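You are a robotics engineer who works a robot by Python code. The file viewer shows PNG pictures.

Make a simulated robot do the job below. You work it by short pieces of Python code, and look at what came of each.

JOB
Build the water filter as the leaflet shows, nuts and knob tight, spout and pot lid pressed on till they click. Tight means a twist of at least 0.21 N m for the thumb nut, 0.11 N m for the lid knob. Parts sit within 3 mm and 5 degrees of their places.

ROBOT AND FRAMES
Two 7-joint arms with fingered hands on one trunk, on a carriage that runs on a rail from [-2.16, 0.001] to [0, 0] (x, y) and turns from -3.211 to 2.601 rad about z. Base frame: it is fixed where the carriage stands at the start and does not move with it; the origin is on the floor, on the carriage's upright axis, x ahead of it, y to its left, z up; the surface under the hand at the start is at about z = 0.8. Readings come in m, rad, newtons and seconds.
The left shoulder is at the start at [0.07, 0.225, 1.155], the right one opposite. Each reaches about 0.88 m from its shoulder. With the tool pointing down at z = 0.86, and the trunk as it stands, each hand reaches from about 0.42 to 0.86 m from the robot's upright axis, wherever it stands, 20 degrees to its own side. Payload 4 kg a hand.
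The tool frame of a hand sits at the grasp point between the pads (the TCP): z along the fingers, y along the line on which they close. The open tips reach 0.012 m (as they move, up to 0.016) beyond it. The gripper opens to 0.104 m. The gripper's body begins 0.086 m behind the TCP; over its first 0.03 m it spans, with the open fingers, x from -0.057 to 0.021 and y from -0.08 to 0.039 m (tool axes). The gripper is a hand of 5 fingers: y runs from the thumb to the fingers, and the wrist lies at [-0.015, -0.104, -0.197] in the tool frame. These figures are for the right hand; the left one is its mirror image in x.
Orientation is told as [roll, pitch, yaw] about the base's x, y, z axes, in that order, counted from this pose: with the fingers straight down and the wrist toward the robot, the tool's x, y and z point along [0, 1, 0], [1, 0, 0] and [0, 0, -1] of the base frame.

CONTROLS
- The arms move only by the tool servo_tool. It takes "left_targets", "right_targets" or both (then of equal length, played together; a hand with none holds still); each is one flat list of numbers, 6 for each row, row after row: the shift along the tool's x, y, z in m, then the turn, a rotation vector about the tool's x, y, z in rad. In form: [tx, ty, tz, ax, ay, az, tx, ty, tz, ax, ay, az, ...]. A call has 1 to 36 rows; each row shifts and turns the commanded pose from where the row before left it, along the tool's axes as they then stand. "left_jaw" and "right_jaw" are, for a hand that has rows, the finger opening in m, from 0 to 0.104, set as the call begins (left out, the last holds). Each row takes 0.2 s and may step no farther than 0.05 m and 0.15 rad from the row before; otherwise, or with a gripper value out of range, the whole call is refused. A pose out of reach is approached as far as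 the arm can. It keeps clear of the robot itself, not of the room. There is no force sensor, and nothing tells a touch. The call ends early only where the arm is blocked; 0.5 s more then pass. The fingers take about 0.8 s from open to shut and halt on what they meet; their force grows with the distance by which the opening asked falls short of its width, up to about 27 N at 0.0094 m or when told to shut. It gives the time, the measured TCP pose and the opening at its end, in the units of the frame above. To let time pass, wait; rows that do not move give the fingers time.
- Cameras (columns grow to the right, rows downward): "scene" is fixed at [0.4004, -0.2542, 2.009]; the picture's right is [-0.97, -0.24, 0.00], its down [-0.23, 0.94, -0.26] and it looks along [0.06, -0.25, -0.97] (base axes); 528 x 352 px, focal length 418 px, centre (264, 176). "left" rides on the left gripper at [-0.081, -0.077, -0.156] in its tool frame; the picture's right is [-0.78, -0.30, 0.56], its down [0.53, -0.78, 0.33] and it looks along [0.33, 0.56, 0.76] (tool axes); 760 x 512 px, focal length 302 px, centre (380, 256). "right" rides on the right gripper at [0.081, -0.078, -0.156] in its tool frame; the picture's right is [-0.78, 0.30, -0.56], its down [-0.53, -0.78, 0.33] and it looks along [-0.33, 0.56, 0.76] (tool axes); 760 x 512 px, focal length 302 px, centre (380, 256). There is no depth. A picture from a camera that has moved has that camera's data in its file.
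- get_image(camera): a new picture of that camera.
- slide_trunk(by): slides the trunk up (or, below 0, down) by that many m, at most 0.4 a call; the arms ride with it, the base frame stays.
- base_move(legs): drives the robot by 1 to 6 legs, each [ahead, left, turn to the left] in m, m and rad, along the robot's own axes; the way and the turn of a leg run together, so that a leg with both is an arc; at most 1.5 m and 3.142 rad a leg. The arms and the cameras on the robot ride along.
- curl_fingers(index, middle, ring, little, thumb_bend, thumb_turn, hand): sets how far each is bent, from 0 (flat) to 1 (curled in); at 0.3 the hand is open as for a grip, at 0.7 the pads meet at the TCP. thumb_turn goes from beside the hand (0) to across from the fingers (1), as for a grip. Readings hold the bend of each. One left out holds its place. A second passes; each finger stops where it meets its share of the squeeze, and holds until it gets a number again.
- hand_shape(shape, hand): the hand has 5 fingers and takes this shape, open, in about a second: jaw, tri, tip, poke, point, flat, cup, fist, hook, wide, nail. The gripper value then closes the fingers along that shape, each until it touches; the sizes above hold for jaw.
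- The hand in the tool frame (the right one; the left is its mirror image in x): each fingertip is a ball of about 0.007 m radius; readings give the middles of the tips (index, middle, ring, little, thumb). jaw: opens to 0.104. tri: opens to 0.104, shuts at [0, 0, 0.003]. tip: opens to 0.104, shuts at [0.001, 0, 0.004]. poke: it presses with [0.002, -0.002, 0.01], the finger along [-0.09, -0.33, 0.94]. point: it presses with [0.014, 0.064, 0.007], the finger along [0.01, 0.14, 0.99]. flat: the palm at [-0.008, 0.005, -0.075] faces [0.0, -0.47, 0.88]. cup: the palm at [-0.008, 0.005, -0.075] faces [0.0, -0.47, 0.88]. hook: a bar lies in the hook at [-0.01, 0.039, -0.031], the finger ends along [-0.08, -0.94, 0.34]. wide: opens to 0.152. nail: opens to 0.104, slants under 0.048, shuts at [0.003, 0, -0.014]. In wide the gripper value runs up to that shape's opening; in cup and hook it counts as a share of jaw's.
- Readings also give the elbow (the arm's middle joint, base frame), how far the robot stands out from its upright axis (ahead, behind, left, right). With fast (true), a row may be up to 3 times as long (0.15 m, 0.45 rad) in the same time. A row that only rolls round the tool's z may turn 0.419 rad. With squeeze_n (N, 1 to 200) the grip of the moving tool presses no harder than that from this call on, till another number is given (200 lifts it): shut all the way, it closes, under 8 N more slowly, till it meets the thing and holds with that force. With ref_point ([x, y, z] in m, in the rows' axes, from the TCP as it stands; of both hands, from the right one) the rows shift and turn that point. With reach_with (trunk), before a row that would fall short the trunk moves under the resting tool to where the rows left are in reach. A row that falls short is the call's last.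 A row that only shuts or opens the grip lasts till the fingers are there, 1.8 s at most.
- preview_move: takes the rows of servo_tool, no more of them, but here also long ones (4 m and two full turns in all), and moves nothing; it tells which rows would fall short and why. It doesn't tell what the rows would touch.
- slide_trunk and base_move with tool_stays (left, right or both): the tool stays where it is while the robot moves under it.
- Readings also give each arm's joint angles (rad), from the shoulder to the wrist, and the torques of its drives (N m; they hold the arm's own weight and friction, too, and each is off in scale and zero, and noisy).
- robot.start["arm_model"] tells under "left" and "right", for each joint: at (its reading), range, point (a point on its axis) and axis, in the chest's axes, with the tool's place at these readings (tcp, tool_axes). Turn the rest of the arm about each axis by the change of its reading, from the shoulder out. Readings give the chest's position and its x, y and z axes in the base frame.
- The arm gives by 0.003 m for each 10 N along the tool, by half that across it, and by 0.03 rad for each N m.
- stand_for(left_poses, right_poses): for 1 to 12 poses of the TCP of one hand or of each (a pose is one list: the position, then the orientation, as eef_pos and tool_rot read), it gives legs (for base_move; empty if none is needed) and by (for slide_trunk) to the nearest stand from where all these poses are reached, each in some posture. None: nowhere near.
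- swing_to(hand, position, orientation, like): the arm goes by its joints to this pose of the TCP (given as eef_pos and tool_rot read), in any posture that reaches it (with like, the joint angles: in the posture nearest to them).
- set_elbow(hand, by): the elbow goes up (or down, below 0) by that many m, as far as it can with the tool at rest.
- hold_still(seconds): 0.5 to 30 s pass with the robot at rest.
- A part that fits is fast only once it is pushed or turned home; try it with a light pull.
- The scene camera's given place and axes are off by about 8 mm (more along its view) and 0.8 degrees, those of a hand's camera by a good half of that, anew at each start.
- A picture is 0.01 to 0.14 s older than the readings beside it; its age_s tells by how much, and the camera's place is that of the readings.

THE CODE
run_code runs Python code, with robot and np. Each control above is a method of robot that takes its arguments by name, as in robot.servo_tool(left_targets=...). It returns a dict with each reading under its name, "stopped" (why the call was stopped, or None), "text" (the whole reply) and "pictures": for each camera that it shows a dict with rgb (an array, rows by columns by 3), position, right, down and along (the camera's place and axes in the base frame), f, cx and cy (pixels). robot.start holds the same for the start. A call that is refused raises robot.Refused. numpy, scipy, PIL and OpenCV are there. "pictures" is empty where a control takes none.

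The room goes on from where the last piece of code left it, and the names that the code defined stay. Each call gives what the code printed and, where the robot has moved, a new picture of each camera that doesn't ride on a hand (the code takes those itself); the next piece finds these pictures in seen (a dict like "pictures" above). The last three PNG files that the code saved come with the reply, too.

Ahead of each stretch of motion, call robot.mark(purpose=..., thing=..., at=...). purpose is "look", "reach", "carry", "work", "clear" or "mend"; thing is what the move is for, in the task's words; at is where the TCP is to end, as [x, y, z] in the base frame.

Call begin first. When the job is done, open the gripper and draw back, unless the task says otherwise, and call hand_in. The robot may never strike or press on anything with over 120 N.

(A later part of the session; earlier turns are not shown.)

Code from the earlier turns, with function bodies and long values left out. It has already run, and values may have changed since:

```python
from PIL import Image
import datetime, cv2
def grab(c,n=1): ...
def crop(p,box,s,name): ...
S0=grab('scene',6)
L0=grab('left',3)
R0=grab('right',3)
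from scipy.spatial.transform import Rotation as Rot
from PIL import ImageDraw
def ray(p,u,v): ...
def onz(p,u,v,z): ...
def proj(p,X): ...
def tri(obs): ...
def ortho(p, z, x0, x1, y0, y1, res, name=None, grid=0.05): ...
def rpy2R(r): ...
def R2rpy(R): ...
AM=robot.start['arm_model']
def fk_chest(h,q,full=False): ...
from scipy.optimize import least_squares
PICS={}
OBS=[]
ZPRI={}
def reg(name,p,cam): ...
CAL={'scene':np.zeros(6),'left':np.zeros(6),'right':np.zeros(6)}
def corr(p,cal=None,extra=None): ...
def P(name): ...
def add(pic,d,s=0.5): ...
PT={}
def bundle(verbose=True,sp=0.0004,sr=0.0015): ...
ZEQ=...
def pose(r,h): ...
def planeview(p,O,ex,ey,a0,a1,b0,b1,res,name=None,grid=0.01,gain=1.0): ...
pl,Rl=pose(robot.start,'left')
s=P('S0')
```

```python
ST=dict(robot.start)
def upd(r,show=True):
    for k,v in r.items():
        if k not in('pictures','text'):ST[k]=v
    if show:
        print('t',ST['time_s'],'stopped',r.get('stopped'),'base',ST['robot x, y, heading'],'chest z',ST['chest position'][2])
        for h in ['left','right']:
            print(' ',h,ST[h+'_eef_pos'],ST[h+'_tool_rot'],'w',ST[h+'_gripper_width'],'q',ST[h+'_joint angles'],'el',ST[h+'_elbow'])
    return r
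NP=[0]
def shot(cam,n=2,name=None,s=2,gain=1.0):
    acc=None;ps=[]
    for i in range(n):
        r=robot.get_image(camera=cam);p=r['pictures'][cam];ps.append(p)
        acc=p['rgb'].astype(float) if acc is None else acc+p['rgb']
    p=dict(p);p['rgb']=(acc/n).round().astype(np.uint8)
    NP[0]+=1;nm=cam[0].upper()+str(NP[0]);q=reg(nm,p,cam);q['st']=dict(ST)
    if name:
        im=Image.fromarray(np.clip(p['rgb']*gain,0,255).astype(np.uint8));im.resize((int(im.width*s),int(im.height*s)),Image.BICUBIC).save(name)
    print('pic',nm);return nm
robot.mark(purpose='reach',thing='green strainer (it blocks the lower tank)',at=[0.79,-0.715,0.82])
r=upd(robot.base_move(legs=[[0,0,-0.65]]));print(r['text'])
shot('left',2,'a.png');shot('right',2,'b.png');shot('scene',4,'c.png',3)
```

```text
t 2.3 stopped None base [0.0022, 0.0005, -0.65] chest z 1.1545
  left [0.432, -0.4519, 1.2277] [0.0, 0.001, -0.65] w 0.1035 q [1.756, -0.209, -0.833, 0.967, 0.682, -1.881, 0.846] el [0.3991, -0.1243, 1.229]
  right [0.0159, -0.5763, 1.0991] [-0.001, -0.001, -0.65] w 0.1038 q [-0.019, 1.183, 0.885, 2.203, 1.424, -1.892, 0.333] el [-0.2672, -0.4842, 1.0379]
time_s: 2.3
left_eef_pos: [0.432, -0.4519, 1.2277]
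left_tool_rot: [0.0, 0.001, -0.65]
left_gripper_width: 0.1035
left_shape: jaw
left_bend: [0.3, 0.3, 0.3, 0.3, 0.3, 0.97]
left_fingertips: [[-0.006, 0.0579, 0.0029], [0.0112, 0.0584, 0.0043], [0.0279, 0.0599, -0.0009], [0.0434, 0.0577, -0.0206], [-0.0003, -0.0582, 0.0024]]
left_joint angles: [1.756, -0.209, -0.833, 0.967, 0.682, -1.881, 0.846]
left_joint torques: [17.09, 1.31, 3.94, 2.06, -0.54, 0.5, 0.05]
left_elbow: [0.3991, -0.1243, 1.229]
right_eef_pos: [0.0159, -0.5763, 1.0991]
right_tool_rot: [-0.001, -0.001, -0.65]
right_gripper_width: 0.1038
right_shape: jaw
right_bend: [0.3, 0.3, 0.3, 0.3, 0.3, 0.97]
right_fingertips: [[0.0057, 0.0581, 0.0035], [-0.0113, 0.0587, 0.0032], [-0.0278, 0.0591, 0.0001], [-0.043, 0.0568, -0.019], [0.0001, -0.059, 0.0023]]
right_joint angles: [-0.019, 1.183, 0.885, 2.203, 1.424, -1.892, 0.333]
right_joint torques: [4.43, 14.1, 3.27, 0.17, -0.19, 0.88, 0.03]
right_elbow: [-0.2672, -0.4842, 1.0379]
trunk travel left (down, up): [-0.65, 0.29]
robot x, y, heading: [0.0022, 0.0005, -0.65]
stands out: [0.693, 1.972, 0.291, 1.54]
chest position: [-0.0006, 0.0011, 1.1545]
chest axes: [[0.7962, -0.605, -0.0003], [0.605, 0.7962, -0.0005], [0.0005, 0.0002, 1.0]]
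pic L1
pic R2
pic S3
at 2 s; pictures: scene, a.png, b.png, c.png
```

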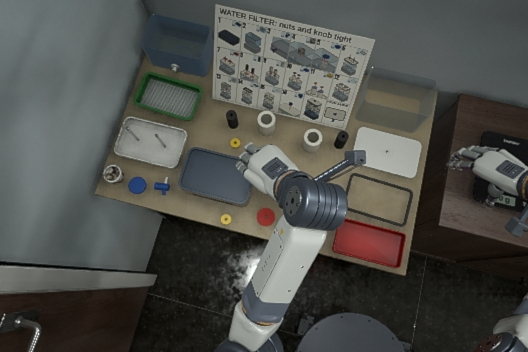

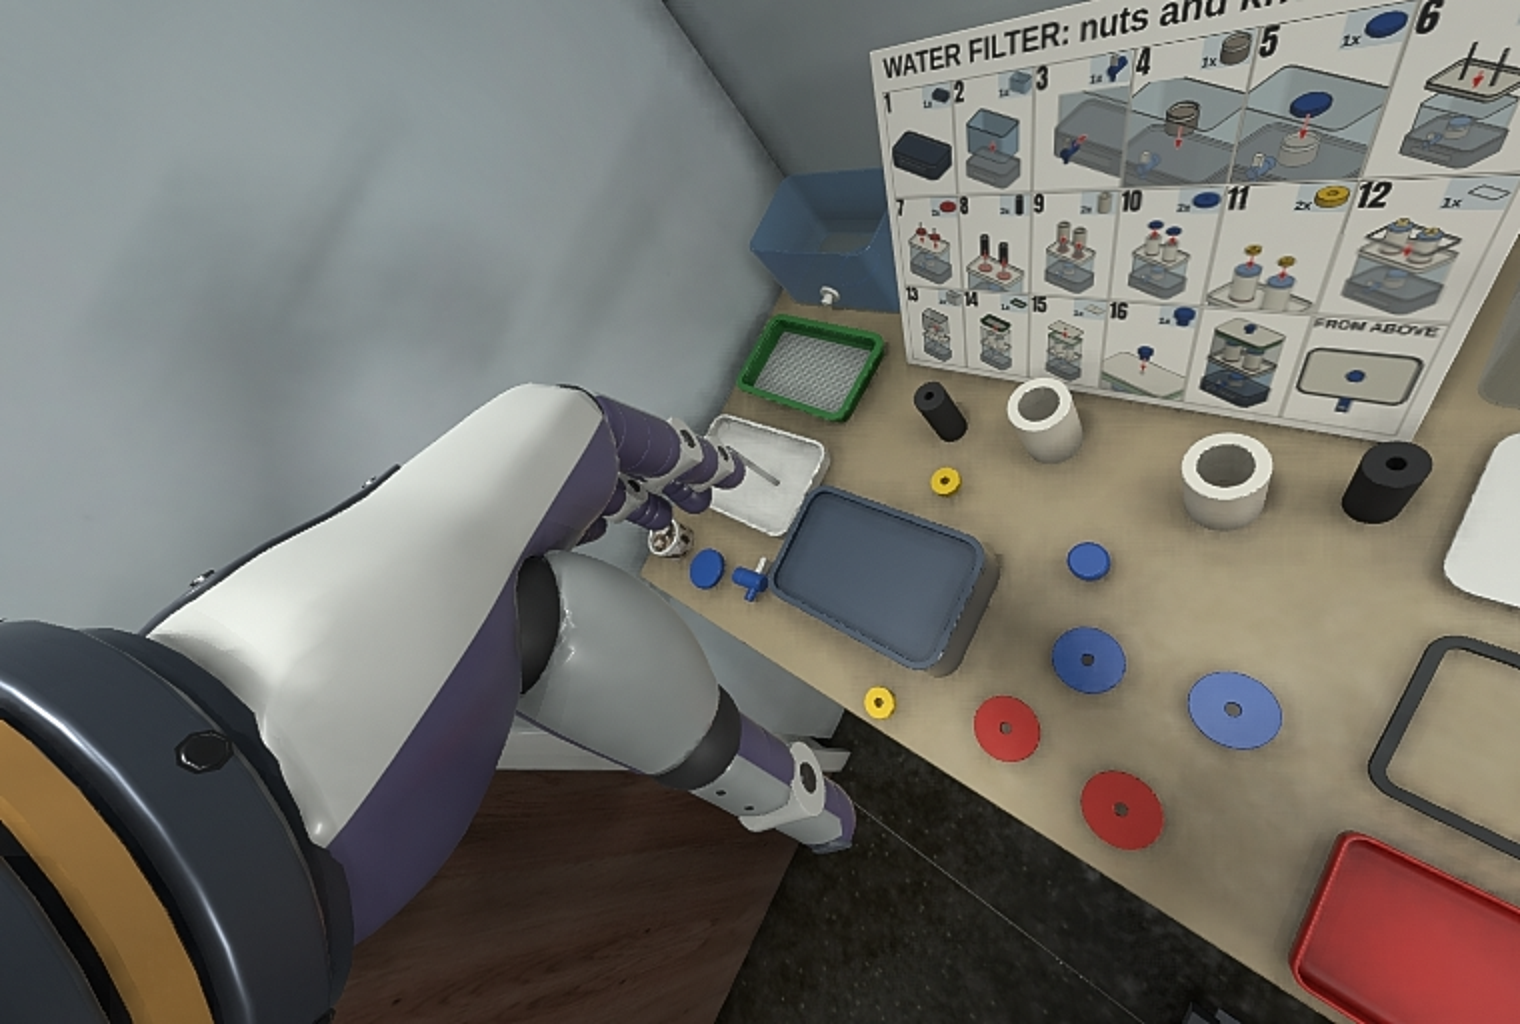

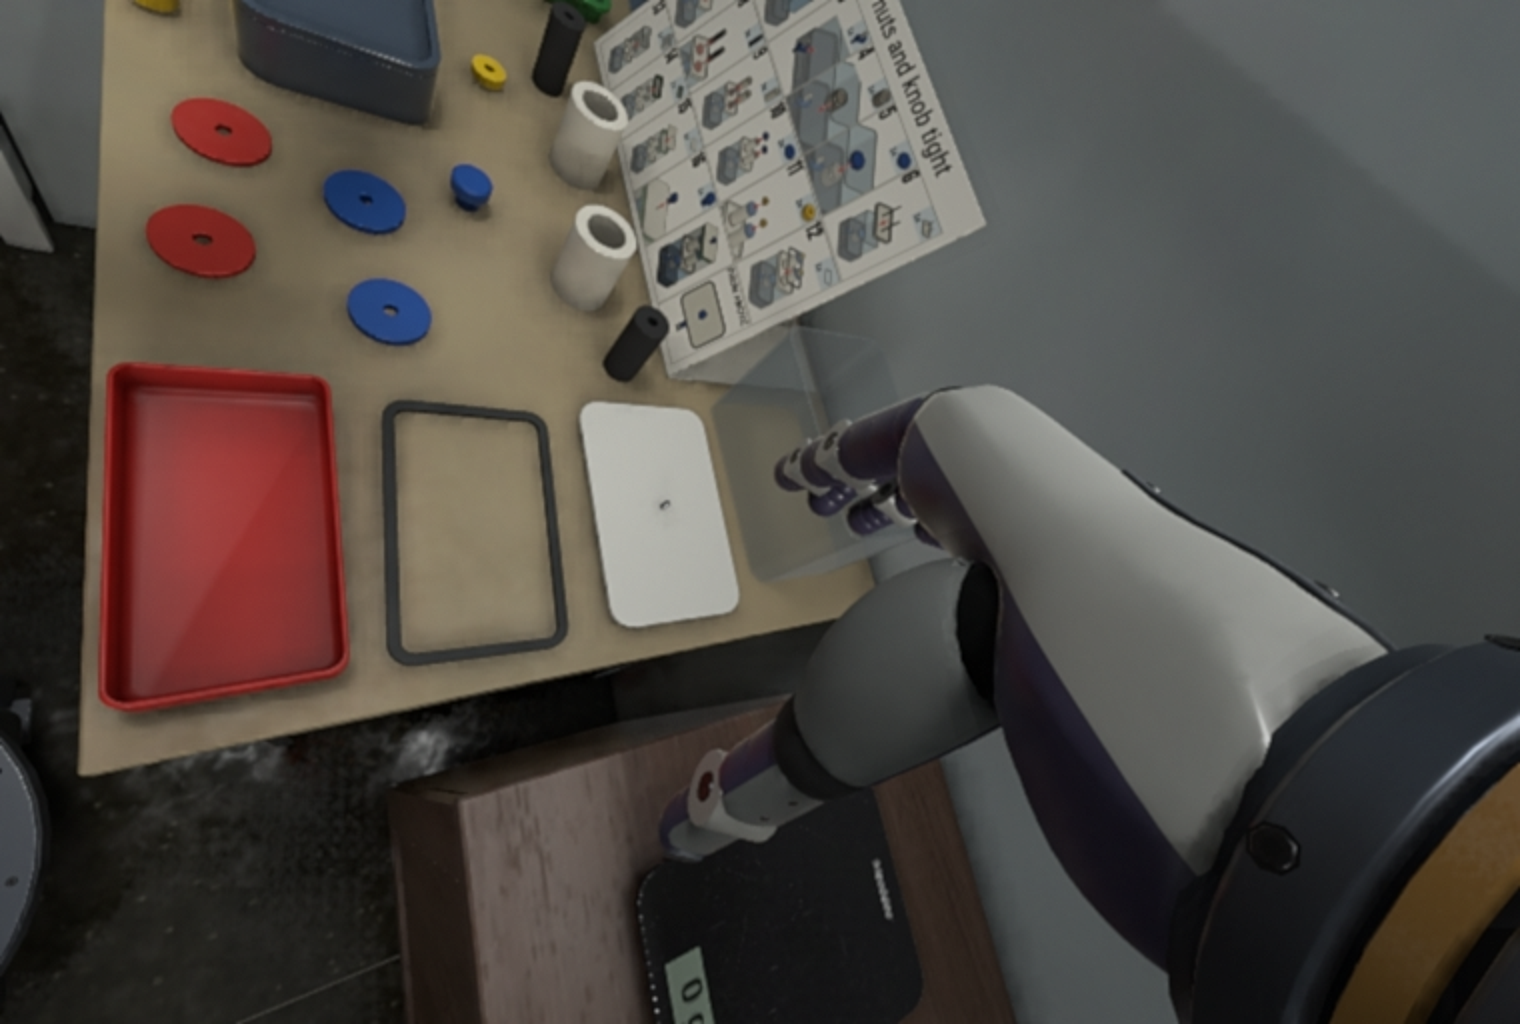

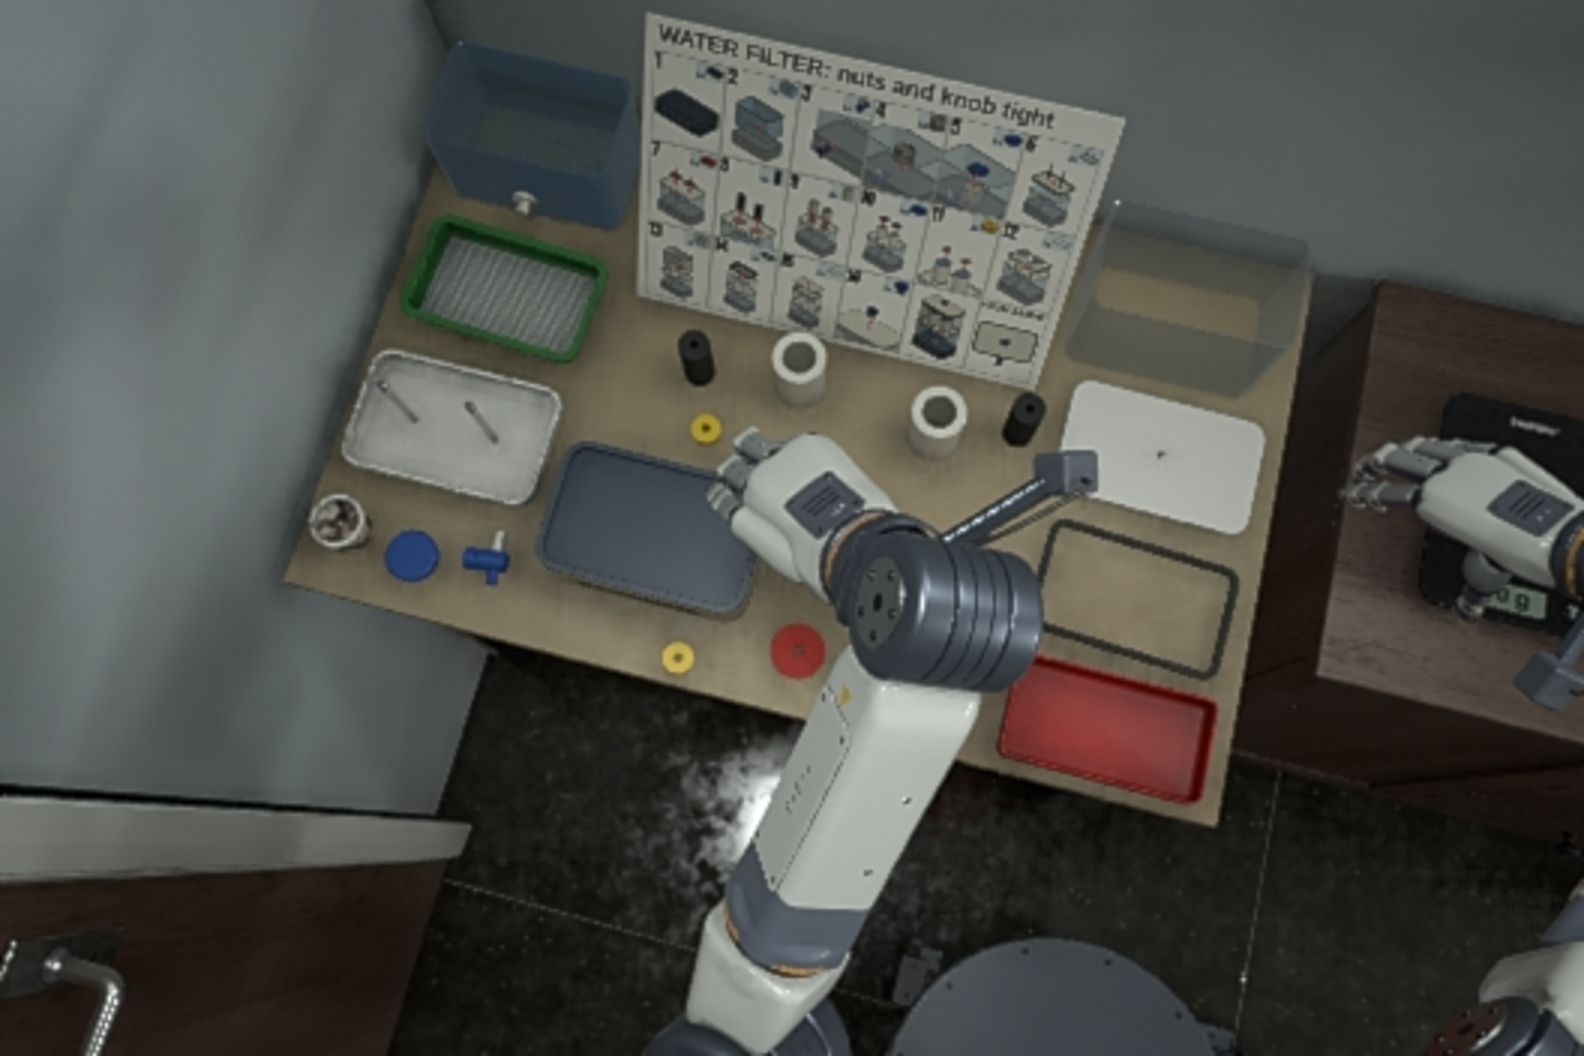

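```python
crop(PICS['L1'],(430,0,760,110),4.7,'a.png')
crop(PICS['L1'],(440,85,760,225),4.8,'b.png')
from scipy.spatial import ConvexHull
from scipy.ndimage import map_coordinates,gaussian_filter
def circ(c,r,n=72,R=np.eye(3)):
    t=np.linspace(0,2*np.pi,n,endpoint=False)
    return np.array(c)+r*(np.cos(t)[:,None]*R[:,0]+np.sin(t)[:,None]*R[:,1])
def resample(poly,step=1.0):
    q=np.vstack([poly,poly[:1]]);d=np.r_[0,np.cumsum(np.linalg.norm(np.diff(q,axis=0),axis=1))]
    n=max(24,min(200,int(d[-1]/step)));s=np.linspace(0,d[-1],n,endpoint=False)
    pts=np.stack([np.interp(s,d,q[:,0]),np.interp(s,d,q[:,1])],1)
    t=np.roll(pts,-1,0)-np.roll(pts,1,0);t/=np.linalg.norm(t,axis=1)[:,None]
    nr=np.stack([t[:,1],-t[:,0]],1)
    if np.mean(np.sum(nr*(pts-pts.mean(0)),1))<0:nr=-nr
    return pts,nr
def feat(p,kind):
    a=p['rgb'].astype(float);R,G,B=a[...,0],a[...,1],a[...,2];S=R+G+B+20
    return {'red':(R-G)/S*3,'blue':(B-R)/S*3,'yellow':(R+G-2*B)/S*1.5,'dark':-S/300,'white':S/300,'green':(G-R)/S*4}[kind]
def edges(F,pts,nr,w=3.0,sign=1):
    s=np.arange(-w,w+0.01,0.25)
    Q=pts[:,None]+s[None,:,None]*nr[:,None]
    v=map_coordinates(gaussian_filter(F,0.5),[Q[...,1]-0.5,Q[...,0]-0.5],order=3,mode='nearest')
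    g=-(v[:,2:]-v[:,:-2])*2
    g=np.abs(g) if sign==0 else g*sign
    k=g.argmax(1);kk=np.clip(k,1,g.shape[1]-2);i=np.arange(len(k))
    a,b,c=g[i,kk-1],g[i,kk],g[i,kk+1];den=a-2*b+c
    off=s[1:-1][kk]+0.25*np.clip(0.5*(a-c)/np.where(np.abs(den)>1e-9,den,1),-1,1)
    ok=(k==kk)&(pts[:,0]>3)&(pts[:,1]>3)&(pts[:,0]<F.shape[1]-3)&(pts[:,1]<F.shape[0]-3)
    return off,b,ok
def silfit(p,X,kind,w=3.0,sh=(0,0)):
    uv=proj(p,X);pts,nr=resample(uv[ConvexHull(uv).vertices]);F=feat(p,kind);x=np.array([sh[0],sh[1],0.])
    for it in range(4):
        off,g,ok=edges(F,pts+x[:2]+x[2]*nr,nr,w if it<2 else 1.75);ok&=g>0.3*np.median(g)
        if ok.sum()<10:return None
        A=np.c_[nr,np.ones(len(nr))][ok]
        s=least_squares(lambda y:A@y-off[ok],np.zeros(3),loss='cauchy',f_scale=0.3);x+=s.x
    return x,np.median(np.abs(s.fun)),ok.mean()
def cyl(c,r,h,R=np.eye(3)): return np.vstack([circ(np.array(c)+R[:,2]*h/2,r,R=R),circ(np.array(c)-R[:,2]*h/2,r,R=R)])
ROUND=dict(cwA=[(0.4504,-0.4294,0.8015),0.0265,0.003,'red'],cwB=[(0.3543,-0.4169,0.8015),0.0265,0.003,'red'],
 cnA=[(0.5615,-0.393,0.805),0.0153,0.009,'yellow'],cnB=[(0.5969,-0.6251,0.805),0.0153,0.009,'yellow'],
 ccA=[tuple(onz(P('R0'),317,335.8,0.805)),0.0265,0.005,'blue'],ccB=[tuple(onz(P('R0'),293,405,0.805)),0.0265,0.005,'blue'],
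 cpl=[(0.8397,-0.4255,0.812),0.0265,0.005,'blue'],ckA=[(0.6189,-0.685,0.837),0.0125,0.074,'dark'],ckB=[(0.2894,-0.6998,0.837),0.0125,0.074,'dark'])
def addround(pic,names,w=5):
    p=P(pic)
    for n in names:
        c,r,h,kind=ROUND[n];c=PT.get(n,np.array(c))
        f=silfit(p,cyl(c,r,h),kind,w)
        if f is None:print(pic,n,'none');continue
        dist=(c-p['position'])@p['along']
        print(pic,n,'shift',f[0][:2].round(2),'dr mm',round(f[0][2]*dist/p['f']*1000,2),'med',round(f[1],2),'ok',round(f[2],2))
        if f[2]>0.7 and f[1]<0.4:add(pic,{n:proj(p,c)+f[0][:2]},0.2 if PICS[pic]['cam']=='scene' else 0.25)
addround('S0',['cwA','cwB','cnA','cnB','cpl','ckA','ckB'],3)
addround('R0',['cwA','cwB','cnA','cnB','cpl','ckA','ckB','ccA','ccB'],3)
addround('L0',['cpl'],3)
addround('L1',['cwA','cwB','cnA','cnB','cpl','ckA','ckB','ccA','ccB'])
addround('R2',['cwA','cwB','cnB','ckB','ccA','ccB'])
ZEQ+=[('cwA','cwB',0,0.0002),('cnA','cnB',0,0.0002),('ccA','ccB',0,0.0002),('ckA','ckB',0,0.0003),('cwA','tc',0.0015,0.001)]
bundle()
```

```text
S0 cwA shift [-0.13  0.11] dr mm -0.46 med 0.05 ok 1.0
S0 cwB shift [-0.17  0.13] dr mm -0.32 med 0.08 ok 1.0
S0 cnA shift [ 0.21 -0.25] dr mm 2.17 med 0.06 ok 1.0
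S0 cnB shift [ 0.3  -0.05] dr mm 1.29 med 0.12 ok 0.94
S0 cpl shift [-0.35 -0.14] dr mm -1.4 med 0.07 ok 1.0
S0 ckA shift [-0.12 -0.01] dr mm 2.77 med 0.11 ok 1.0
S0 ckB shift [ 0.06 -0.24] dr mm 2.93 med 0.09 ok 1.0
R0 cwA shift [0.04 0.27] dr mm 0.13 med 0.05 ok 1.0
R0 cwB shift [0.04 0.45] dr mm 0.18 med 0.06 ok 1.0
R0 cnA shift [0.21 0.35] dr mm -1.36 med 0.16 ok 1.0
R0 cnB shift [ 0.33 -0.33] dr mm -1.67 med 0.17 ok 0.98
R0 cpl shift [-0.  0.] dr mm -1.23 med 0.33 ok 1.0
R0 ckA shift [ 0.45 -0.29] dr mm 2.68 med 0.12 ok 1.0
R0 ckB shift [1.41 0.45] dr mm 3.78 med 0.1 ok 0.84
R0 ccA shift [-0.79  0.49] dr mm -0.15 med 0.08 ok 1.0
R0 ccB shift [-0.7   0.23] dr mm 0.2 med 0.14 ok 1.0
L0 cpl shift [-0.51 -0.05] dr mm -0.9 med 0.13 ok 1.0
L1 cwA shift [0.15 0.41] dr mm 0.56 med 0.09 ok 1.0
L1 cwB shift [-0.04  0.08] dr mm 0.4 med 0.11 ok 1.0
L1 cnA shift [-0.22  0.73] dr mm 0.46 med 0.1 ok 0.98
L1 cnB shift [-0.69  0.64] dr mm 0.06 med 0.17 ok 0.85
L1 cpl shift [0.44 0.79] dr mm -1.01 med 0.12 ok 1.0
L1 ckA shift [-0.37  1.14] dr mm 3.23 med 0.13 ok 1.0
L1 ckB shift [-1.36 -0.43] dr mm 4.08 med 0.23 ok 0.97
L1 ccA shift [0.01 0.9 ] dr mm 0.5 med 0.08 ok 1.0
L1 ccB shift [-0.62  0.51] dr mm 0.69 med 0.08 ok 1.0
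R2 cwA shift [1.82 1.46] dr mm 0.07 med 0.04 ok 1.0
R2 cwB shift [2.17 1.54] dr mm 0.14 med 0.07 ok 1.0
R2 cnB shift [ 0.43 -0.46] dr mm -1.84 med 0.2 ok 1.0
R2 ckB shift [1.14 0.8 ] dr mm 2.89 med 0.11 ok 1.0
R2 ccA shift [1.04 2.11] dr mm -0.38 med 0.06 ok 1.0
R2 ccB shift [1.21 1.73] dr mm -0.36 med 0.04 ok 1.0
scene [-0.0002  0.0043 -0.0022 -0.0142 -0.0102 -0.008 ] [0.0046 0.0054 0.0043 0.0048 0.0041 0.0032]
left [ 0.0019 -0.0008 -0.0025 -0.0049 -0.0021 -0.0012] [0.0021 0.0024 0.0026 0.0036 0.003  0.003 ]
right [ 0.0007  0.0009 -0.0004 -0.0031 -0.005   0.0044] [0.0021 0.0017 0.0026 0.0025 0.0032 0.0027]
ccA [ 0.4138 -0.5115  0.8026] [0.0026 0.0027 0.0035] []
ccB [ 0.3159 -0.5204  0.8026] [0.0023 0.0027 0.0035] []
ckA [ 0.6189 -0.6834  0.8367] [0.0037 0.0037 0.0035] []
ckB [ 0.2896 -0.7004  0.8367] [0.0026 0.0034 0.0035] []
cnA [ 0.5592 -0.3921  0.8083] [0.003  0.0025 0.0036] []
cnB [ 0.5954 -0.6223  0.8083] [0.0036 0.0035 0.0036] []
coreA [ 0.619  -0.684   0.8733] [0.0039 0.0039 0.0038] []
coreB [ 0.2896 -0.6995  0.8732] [0.0026 0.0037 0.0039] []
cpl [ 0.8395 -0.4238  0.8112] [0.0045 0.0032 0.0037] []
cwA [ 0.4497 -0.4286  0.8011] [0.0026 0.0025 0.0036] []
cwB [ 0.3535 -0.4165  0.801 ] [0.0023 0.0023 0.0036] []
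knob [ 0.4401 -0.5871  0.8241] [0.003  0.0035 0.0052] []
nutA [ 0.5604 -0.3917  0.8099] [0.0031 0.0025 0.0038] []
nutB [ 0.5961 -0.6231  0.8099] [0.0037 0.0037 0.0038] []
plid [ 0.838  -0.4236  0.8157] [0.0046 0.0033 0.004 ] []
pot [ 0.9101 -0.4348  0.8382] [0.005  0.0034 0.0039] []
r1b [ 0.8826 -0.5587  0.8127] [0.005  0.0038 0.0038] []
r1t [ 0.8846 -0.5606  0.9134] [0.0048 0.0038 0.0035] []
r2b [ 0.7964 -0.5582  0.8127] [0.0045 0.0036 0.0038] []
r2t [ 0.7973 -0.5592  0.9131] [0.0044 0.0035 0.0035] []
tc [ 0.958  -0.3696  0.7999] [0.0053 0.0034 0.0035] [('R0', [-1.1, 0.3])]
washA [ 0.4497 -0.4284  0.8029] [0.0027 0.0025 0.0037] []
washB [ 0.3537 -0.4161  0.8029] [0.0023 0.0024 0.0037] []
rms 0.5873153519763928
at 2 s; pictures: a.png, b.png
```

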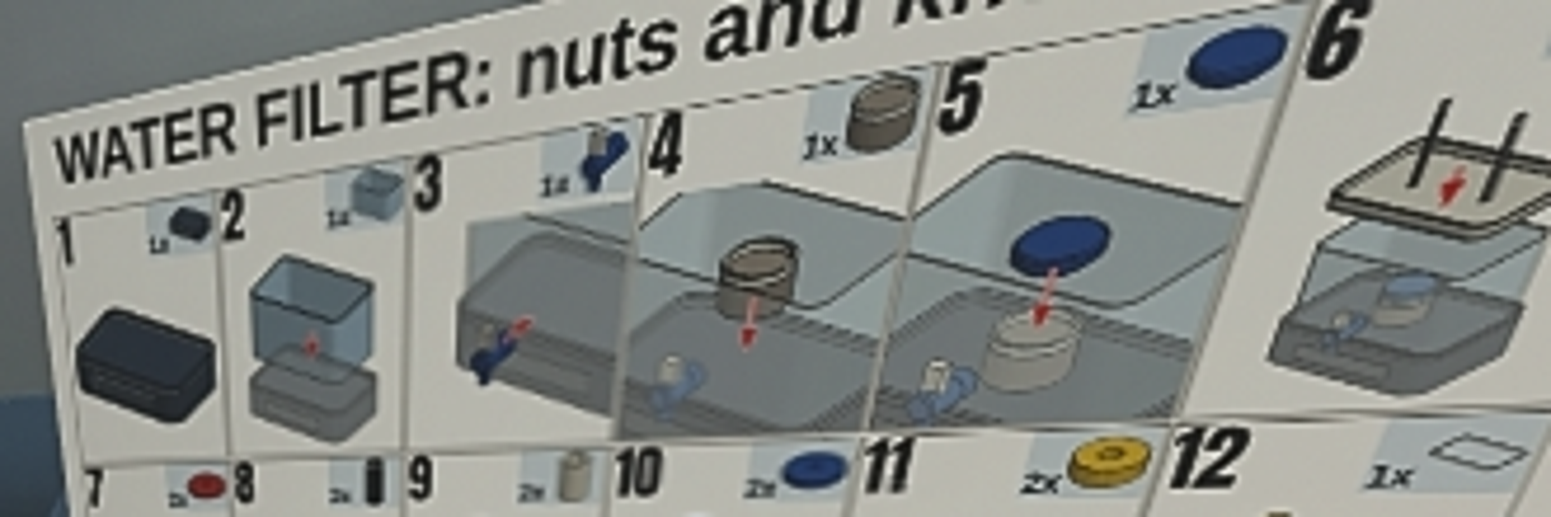

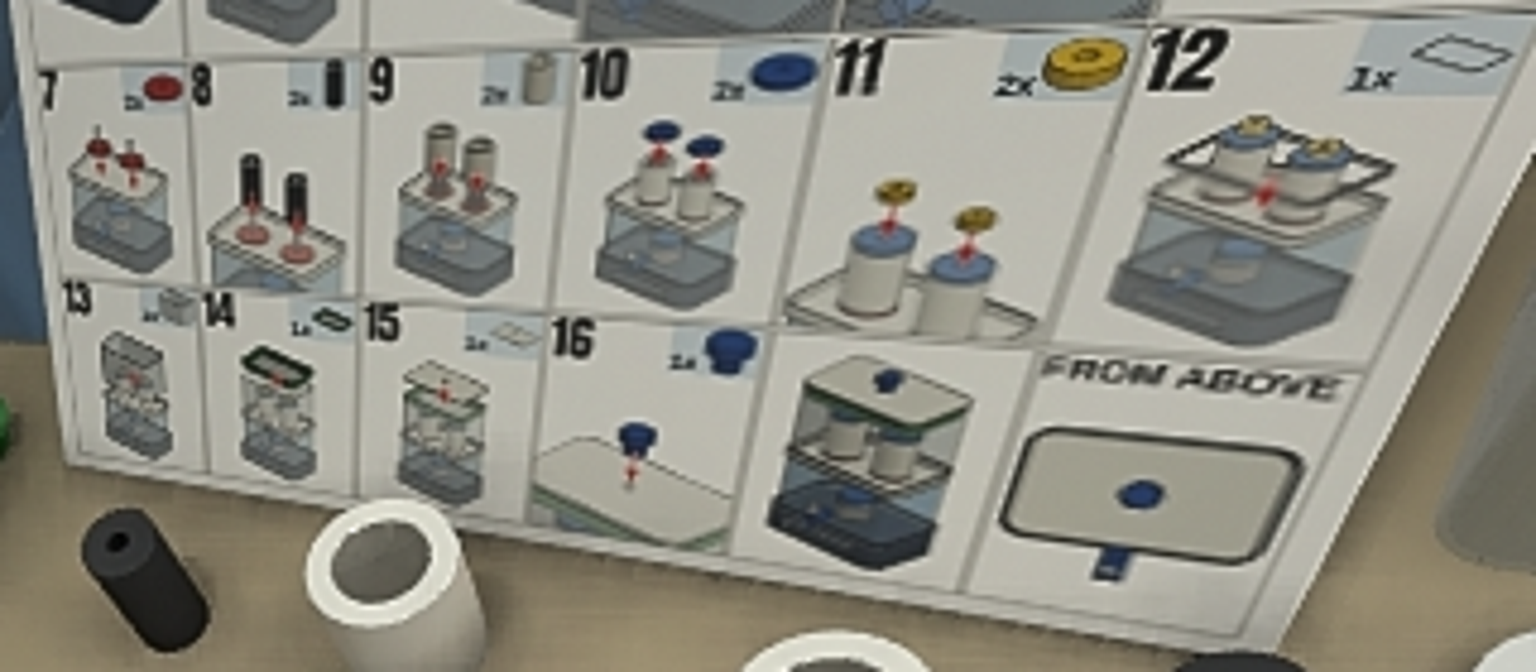

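```python
from scipy.spatial.transform import Slerp
def Rz(a):return Rot.from_euler('z',a).as_matrix()
def Ry(a):return Rot.from_euler('y',a).as_matrix()
def Rx(a):return Rot.from_euler('x',a).as_matrix()
def Rv(v):return Rot.from_rotvec(np.asarray(v,float)).as_matrix()
def rv(R):return Rot.from_matrix(R).as_rotvec()
D=np.pi/180
A=lambda *a:np.array(a,float)
def Ryz(y,z):
    z=np.array(z,float);z/=np.linalg.norm(z);y=np.array(y,float);y=y-z*(y@z);y/=np.linalg.norm(y)
    return np.stack([np.cross(y,z),y,z],1)
# ---------- IK
def chest(hd=None,z=None,x=None):
    b=ST['robot x, y, heading']
    return A(b[0] if x is None else x,0,ST['chest position'][2] if z is None else z),Rz(b[2] if hd is None else hd)
def ik(h,p,R,q0,ch=None,iters=80,elbow_pull=None):
    o,Rc=ch or chest();pc=Rc.T@(p-o);Rt=Rc.T@R;rg=np.array(AM[h]['range']);q=np.array(q0,float)
    for it in range(iters):
        P_,R_,pts,axs=fk_chest(h,q,True)
        e=np.r_[pc-P_,0.3*rv(Rt@R_.T)]
        if np.linalg.norm(e)<2e-4 and it>3:break
        J=np.vstack([np.cross(axs,P_-pts).T,0.3*axs.T])
        mid=rg.mean(1);half=(rg[:,1]-rg[:,0])/2;u=(q-mid)/half
        g=-np.sign(u)*np.clip(np.abs(u)-0.8,0,1)*0.5
        Jp=J.T@np.linalg.inv(J@J.T+2e-4*np.eye(6))
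        dq=Jp@e+(np.eye(7)-Jp@J)@g
        n=np.abs(dq).max()
        if n>0.25:dq*=0.25/n
        q=np.clip(q+dq,rg[:,0]+0.02,rg[:,1]-0.02)
    P_,R_,pts,axs=fk_chest(h,q,True)
    return q,np.linalg.norm(pc-P_),np.linalg.norm(rv(Rt@R_.T)),pts@Rc.T+o
# ---------- hand spheres (right hand, tool frame)
def seg(a,b,r0,r1=None,n=None):
    a=np.array(a,float);b=np.array(b,float);r1=r0 if r1 is None else r1
    n=n or max(2,int(np.linalg.norm(b-a)/(0.6*min(r0,r1)))+1);t=np.linspace(0,1,n)[:,None]
    return np.c_[a+(b-a)*t,r0+(r1-r0)*t]
def handsph(h,w,curl=0,parts=False):
    S={};yt=w/2+0.007;zt=0.004-(max(0,w-0.09)/0.062)**1.5*0.017
    S['palm']=np.vstack([seg((x*0.6-0.006,-0.045,-0.122),(x,0.033-0.012*(x<-0.03),-0.07),0.016,0.014) for x in (0.007,-0.008,-0.025,-0.042)])
    for i,(nm,x,dz) in enumerate([('index',0.006,0),('middle',-0.011,0),('ring',-0.028,-0.004),('little',-0.043,-0.02)]):
        m=A(x,0.035-0.012*(i==3),-0.065)
        if i>=4-curl: pip=m+A(0,-0.02,0.037);tip=pip+A(0,-0.028,-0.015)
        else:
            tip=A(x,yt,zt+dz);k=(w-0.104)/0.104;pip=tip+A(0,-0.003-0.019*k,-0.032)
        S[nm]=np.vstack([seg(m,pip,0.0105,0.009),seg(pip,tip,0.0085,0.007)])
    tip=A(0,-yt,zt-0.001);b=A(0.0,-0.027,-0.082);m=A(0.0,-0.03-0.13*w,-0.045)
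    S['thumb']=np.vstack([seg(b,m,0.02,0.012),seg(m,tip,0.011,0.007)])
    S['flange']=seg((-0.015,-0.062,-0.141),(-0.015,-0.104,-0.197),0.033,0.045)
    S['cam']=np.vstack([[[0.081,-0.078,-0.156,0.02]],seg((0.085,-0.085,-0.165),(0,-0.08,-0.165),0.012)])
    if h=='left':
        for k in S:S[k]=S[k]*A(-1,1,1,1)
    return S
def sd_box(X,c,half,yaw=0,rad=0,R=None):
    Y=(X-np.array(c))@(Rz(yaw) if R is None else R);q=np.abs(Y[:,:2])-np.array(half[:2])+rad
    d2=np.linalg.norm(np.maximum(q,0),axis=1)+np.minimum(q.max(1),0)-rad
    return d2,np.abs(Y[:,2])-half[2]
def comb(a,b):return np.hypot(np.maximum(a,0),np.maximum(b,0))+np.minimum(np.maximum(a,b),0)
def BOX(c,half,yaw=0,rad=0,R=None):return lambda X:comb(*sd_box(X,c,half,yaw,rad,R))
def TUBE(c,half,yaw=0,rad=0,t=0.003):
    def f(X):
        a,b=sd_box(X,c,half,yaw,rad);return comb(np.abs(a+t/2)-t/2,b)
    return f
def CYL(x,y,z0,z1,r):return BOX((x,y,(z0+z1)/2),(r,r,(z1-z0)/2),0,r)
lf=Rx(-np.arctan2(0.255,0.155))
W=dict(table=BOX((0.493,-0.66,0.78),(0.467,0.294,0.02)),wallx=lambda X:0.965-X[:,0],wally=lambda X:X[:,1]+0.955,
 cab=BOX((-0.4,-0.74,0.42),(0.37,0.22,0.42)),leaflet=BOX((0.493,-0.83,0.925),(0.216,0.151,0.004),R=lf),
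 base=BOX((0.617,-0.508,0.825),(0.102,0.068,0.025),0,0.025),tank=TUBE((0.84,-0.872,0.855),(0.095,0.058,0.055),0,0.015),
 stub=BOX((0.841,-0.808,0.825),(0.012,0.009,0.012)),
 strainer=TUBE((0.836,-0.716,0.814),(0.096,0.059,0.014),0.055,0.015,0.009),plate=BOX((0.84,-0.559,0.811),(0.1,0.063,0.011),0,0.02),
 rod1=CYL(0.883,-0.559,0.8,0.914,0.004),rod2=CYL(0.797,-0.559,0.8,0.914,0.004),pot=CYL(0.91,-0.435,0.8,0.839,0.026),plid=CYL(0.839,-0.424,0.8,0.815,0.026),
 spout=BOX((0.77,-0.44,0.81),(0.023,0.027,0.01)),coreA=CYL(0.619,-0.684,0.8,0.875,0.015),coreB=CYL(0.29,-0.70,0.8,0.875,0.015),
 slvA=CYL(0.516,-0.695,0.8,0.876,0.026),slvB=CYL(0.373,-0.676,0.8,0.876,0.026),nutA=CYL(0.56,-0.392,0.8,0.812,0.016),nutB=CYL(0.596,-0.623,0.8,0.812,0.016),
 knob=CYL(0.44,-0.587,0.8,0.825,0.016),utank=TUBE((0.165,-0.847,0.865),(0.095,0.058,0.065),0,0.015),lid=BOX((0.146,-0.708,0.805),(0.097,0.061,0.005),0,0.015),
 tray=BOX((0.146,-0.428,0.81),(0.097,0.05,0.01)))
def clear(h,p,R,w,curl=0,pts=None,skip=(),top=4,extra=None):
    S=handsph(h,w,curl);out=[]
    S={k:np.c_[v[:,:3]@R.T+p,v[:,3]] for k,v in S.items()}
    if pts is not None:S['upper']=seg(pts[1],pts[3],0.055);S['fore']=seg(pts[3],pts[5],0.05,0.042)
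    if extra:S.update(extra)
    for k,v in S.items():
        for n,f in W.items():
            if n not in skip:out.append((float((f(v[:,:3])-v[:,3]).min()),k,n))
    out.sort();return [(round(a*1000),b,c) for a,b,c in out[:top]]
# ---------- paths
CMD={h:pose(ST,h) for h in ['left','right']}
def interp(p0,R0,wps,v=0.04,wv=0.12):
    out=[]
    for wp in wps:
        p1,R1=np.array(wp[0],float),wp[1];vv=wp[2] if len(wp)>2 else v;r=rv(R0.T@R1)
        ww=wp[3] if len(wp)>3 else wv
        n=max(1,int(np.ceil(max(np.linalg.norm(p1-p0)/vv,np.linalg.norm(r)/ww)-1e-6)))
        for i in range(1,n+1):out.append((p0+(p1-p0)*i/n,R0@Rv(r*i/n)))
        p0,R0=p1,R1
    return out
def torows(p0,R0,ps):
    rows=[]
    for p,R in ps:
        rows+=list(R0.T@(p-p0))+list(rv(R0.T@R));p0,R0=p,R
    return [float(x) for x in rows]
def check(h,wps,w,curl=0,ch=None,skip=(),start=None,q0=None,every=2,**k):
    p0,R0=start or CMD[h];q=np.array(ST[h+'_joint angles']) if q0 is None else q0
    ps=interp(p0,R0,wps,**k)
    for i,(p,R) in enumerate(ps):
        q,ep,er,pts=ik(h,p,R,q,ch)
        if i%every==0 or i==len(ps)-1:print(i,p.round(3),'err',round(ep,4),round(er,3),'q',q.round(2),'el',pts[3].round(2),clear(h,p,R,w,curl,pts,skip,3))
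    return q
def prev(h,wps,**k):
    ps=interp(*CMD[h],wps,**k)
    if len(ps)>36:ps=[(np.array(w[0],float),w[1]) for w in wps]
    print(robot.preview_move(**{h+'_targets':torows(*CMD[h],ps)})['text'])
def go(h,wps,jaw=None,v=0.04,wv=0.12,pad=0,pre=0,show=True,**kw):
    ps=[CMD[h]]*pre+interp(*CMD[h],wps,v,wv);ps+=[ps[-1]]*pad
    while ps:
        part,ps=ps[:36],ps[36:]
        a={h+'_targets':torows(*CMD[h],part)}
        if jaw is not None:a[h+'_jaw']=float(jaw)
        r=upd(robot.servo_tool(**a,**kw),False);CMD[h]=part[-1]
        if r['stopped']:print('STOPPED',r['stopped'],r['text'][:300]);break
    p,R=pose(ST,h)
    if show:print(h,'t',ST['time_s'],'pos',p,'err mm',((p-CMD[h][0])*1000).round(1),'rot err',rv(R@CMD[h][1].T).round(3),'w',ST[h+'_gripper_width'],'\n  q',ST[h+'_joint angles'],'el',ST[h+'_elbow'],'chest z',ST['chest position'][2],'\n  tq',ST[h+'_joint torques'])
    return r
def sync(*hs):
    for h in hs or ['left','right']:CMD[h]=pose(ST,h)
def rrect(c,hx,hy,rad,yaw=0,R=None,n=8,m=12):
    pts=[]
    cs=[(1,1),(-1,1),(-1,-1),(1,-1)]
    for i,(sx,sy) in enumerate(cs):
        t=np.linspace(i*np.pi/2,(i+1)*np.pi/2,n)
        arc=np.c_[sx*(hx-rad)+rad*np.cos(t),sy*(hy-rad)+rad*np.sin(t)]
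        sx2,sy2=cs[(i+1)%4];nx=A(sx2*(hx-rad)+rad*np.cos(t[-1]),sy2*(hy-rad)+rad*np.sin(t[-1]))
        pts+=list(arc)+[arc[-1]+(nx-arc[-1])*k/m for k in range(1,m)]
    pts=np.c_[np.array(pts),np.zeros(len(pts))]
    return pts@(Rz(yaw) if R is None else R).T+np.array(c)
def overlay(pic,curves,box=None,s=4,name='a.png',gain=1.0,pts=(),margin=15,save=True):
    p=P(pic) if isinstance(pic,str) else pic
    if box is None:
        uv=np.vstack([proj(p,c) for c in curves]+[proj(p,np.array([q])) for q in pts]);H,Wd=p['rgb'].shape[:2]
        box=(max(0,int(uv[:,0].min())-margin),max(0,int(uv[:,1].min())-margin),min(Wd,int(uv[:,0].max())+margin),min(H,int(uv[:,1].max())+margin))
        s=min(12,1100/max(box[2]-box[0],box[3]-box[1]))
    im=Image.fromarray(np.clip(p['rgb']*float(gain),0,255).astype(np.uint8)).crop(box);im=im.resize((int(im.width*s),int(im.height*s)),Image.BICUBIC)
    d=ImageDraw.Draw(im);cols=['red','cyan','magenta','yellow','lime','orange']
    for i,c in enumerate(curves):
        uv=(proj(p,c)-box[:2])*s
        for u,v in uv:d.ellipse([u-1.2,v-1.2,u+1.2,v+1.2],fill=cols[i%6])
    for q in pts:
        u,v=(proj(p,q)-box[:2])*s;d.line([u-6,v,u+6,v],fill='red');d.line([u,v-6,u,v+6],fill='red')
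    d.text((3,3),f'{box} s={s:.2f}',fill='yellow')
    if save:im.save(name)
    return im
def side(ims,name):
    Wd=sum(i.width for i in ims);H=max(i.height for i in ims);o=Image.new('RGB',(Wd,H));x=0
    for i in ims:o.paste(i,(x,0));x+=i.width
    o.save(name)
cur=[rrect((0.836,-0.716,0.828),0.096,0.059,0.015,0.055),rrect((0.84,-0.872,0.91),0.095,0.058,0.015),rrect((0.84,-0.872,0.80),0.095,0.058,0.015)]
overlay('L1',cur,name='a.png',gain=1.5);overlay('S3',cur,name='b.png',gain=1.7)
cur=[rrect((0.617,-0.508,0.85),0.102,0.068,0.025),rrect((0.617,-0.508,0.80),0.102,0.068,0.025),rrect((0.84,-0.559,0.822),0.1,0.063,0.02)]
side([overlay(n,cur,save=False,gain=1.4).resize((760,600)) for n in ['L1','R0']],'c.png')
```

```text
at 2 s; pictures: a.png, b.png, c.png
```

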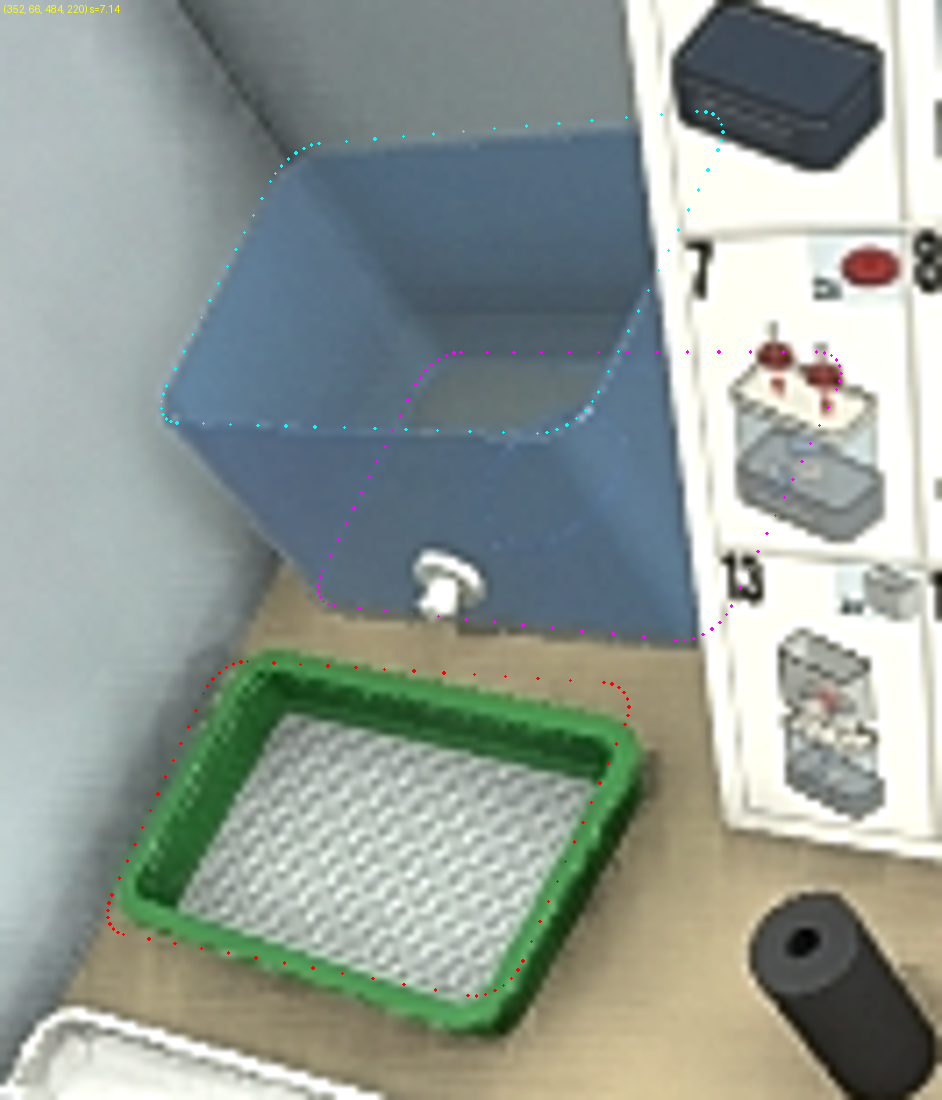

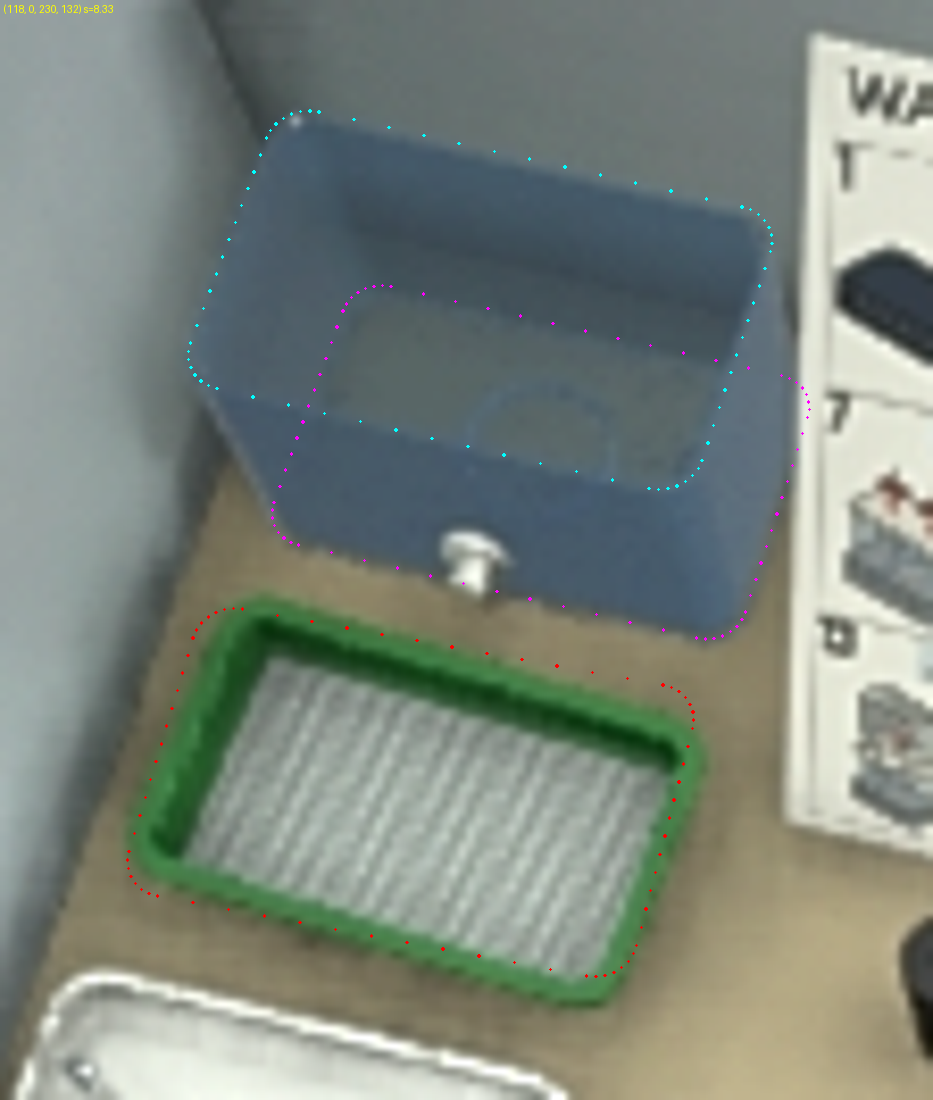

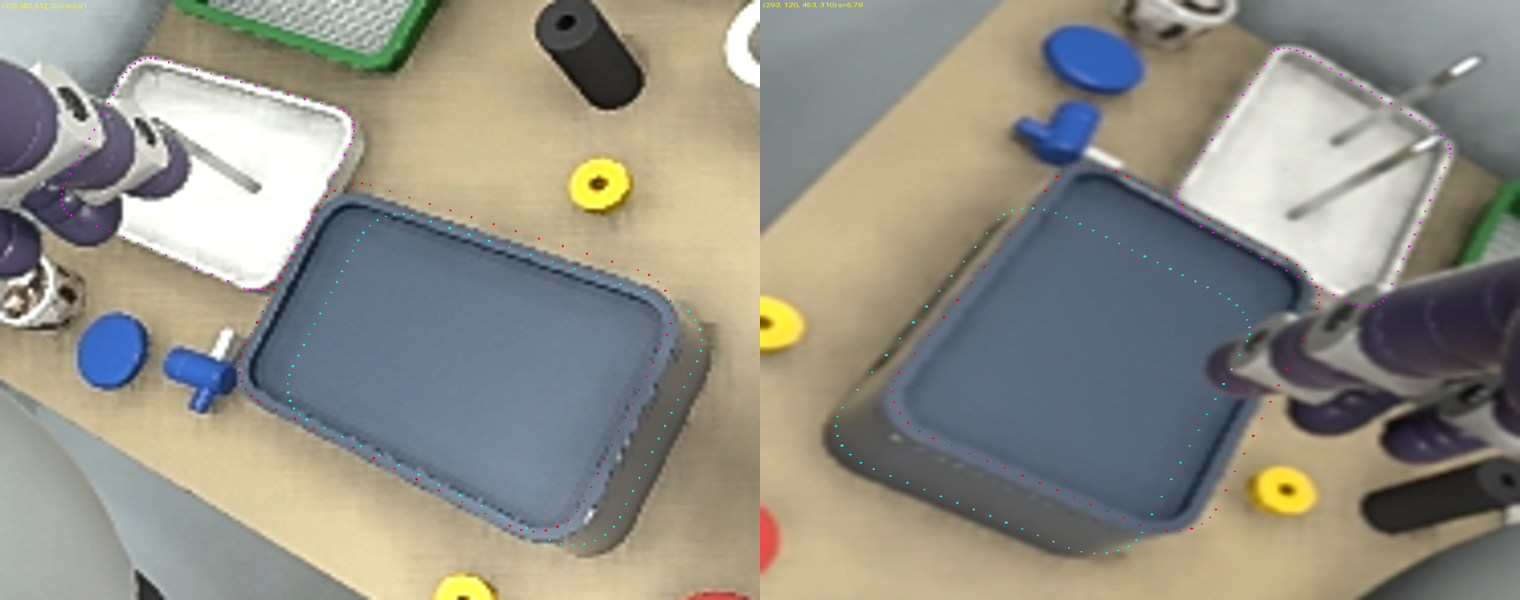

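```python
def hullsd(uv,E):
    H=ConvexHull(uv);eq=H.equations
    return (E@eq[:,:2].T+eq[:,2]).max(1)
def fitsil(model,x0,sig,views,iters=(5,4,3,2,1.75),verbose=True,fs=0.3):
    # model(x)->3D points or list of point sets; views: (pic,kind[,set index[,keep(uv,nr)[,sign]]])
    x0=np.array(x0,float);sig=np.array(sig,float);x=x0.copy();fr=sig>0
    V=[]
    for v in views:
        p=P(v[0]) if isinstance(v[0],str) else v[0]
        V.append((p,feat(p,v[1]) if isinstance(v[1],str) else v[1],v[2] if len(v)>2 else 0,v[3] if len(v)>3 else None,v[4] if len(v)>4 else 1))
    def sets(x):
        m=model(x);return m if isinstance(m,list) else [m]
    for w in iters:
        E=[];M=sets(x)
        for p,F,k,keep,sg in V:
            uv=proj(p,M[k]);pts,nr=resample(uv[ConvexHull(uv).vertices]);off,g,ok=edges(F,pts,nr,w,sg)
            if keep is not None:ok&=keep(pts,nr)
            if ok.any():ok&=g>0.35*np.percentile(g[ok],70)
            E.append((pts+off[:,None]*nr)[ok])
        def f(y):
            z=x0.copy();z[fr]=x0[fr]+y*sig[fr];M=sets(z)
            return np.concatenate([hullsd(proj(v[0],M[v[2]]),e)/fs for v,e in zip(V,E) if len(e)]+[y])
        s=least_squares(f,(x-x0)[fr]/sig[fr],loss='cauchy',f_scale=1.5 if w<3 else 4,diff_step=None);x[fr]=x0[fr]+s.x*sig[fr]
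    if verbose:
        sd=np.zeros(len(x));sd[fr]=np.sqrt(np.diag(np.linalg.pinv(s.jac.T@s.jac)))*sig[fr]*2
        M=sets(x);print('fit',x.round(4),'\n sd',sd.round(4),'n/med',[(len(e),round(float(np.median(np.abs(hullsd(proj(v[0],M[v[2]]),e)))),2) if len(e) else 0) for v,e in zip(V,E)])
    return x
def m_str(x):
    cx,cy,yaw,zt,hx,hy,rad,ins=x
    return np.vstack([rrect((cx,cy,zt),hx,hy,rad,yaw,m=2),rrect((cx,cy,zt-0.003),hx,hy,rad,yaw,m=2),rrect((cx,cy,0.8),hx-ins,hy-ins,rad-ins,yaw,m=2)])
xs=fitsil(m_str,[0.834,-0.713,-0.06,0.826,0.095,0.058,0.015,0.004],[.01,.01,.05,.01,.005,.005,.005,.003],[('L1','green'),('S3','green'),('S0','green')])
def m_base(x):
    cx,cy,yaw,zt,hx,hy,rad,ins=x
    return np.vstack([rrect((cx,cy,zt),hx,hy,rad,yaw,m=2),rrect((cx,cy,0.8),hx+ins,hy+ins,rad+ins,yaw,m=2)])
xb=fitsil(m_base,[0.614,-0.505,0.0,0.85,0.102,0.066,0.025,0.002],[.01,.01,.05,.01,.005,.005,.005,.003],[('L1','blue'),('S0','blue'),('R0','blue'),('R2','blue')])
side([overlay('L1',[m_str(xs)],save=False,gain=1.4).resize((760,600)),overlay('L1',[m_base(xb)],save=False,gain=1.4).resize((760,600))],'a.png')
overlay('R2',[m_base(xb)],box=(90,0,250,80),s=8,name='b.png',gain=1.5)
crop(PICS['R2'],(280,190,380,325),8,'c.png')
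```

```text
fit [ 0.8427 -0.7235 -0.0615  0.8246  0.0879  0.0505  0.0106 -0.0111] 
 sd [0.0002 0.0001 0.0024 0.0011 0.0006 0.0006 0.0012 0.0006] n/med [(180, 0.21), (186, 0.11), (185, 0.09)]
fit [ 0.606  -0.5031 -0.0034  0.8553  0.1006  0.065   0.0256 -0.0051] 
 sd [0.0004 0.0001 0.002  0.0008 0.0004 0.0002 0.0009 0.0004] n/med [(161, 0.14), (155, 0.38), (130, 0.25), (80, 0.14)]
at 2 s; pictures: a.png, b.png, c.png
```

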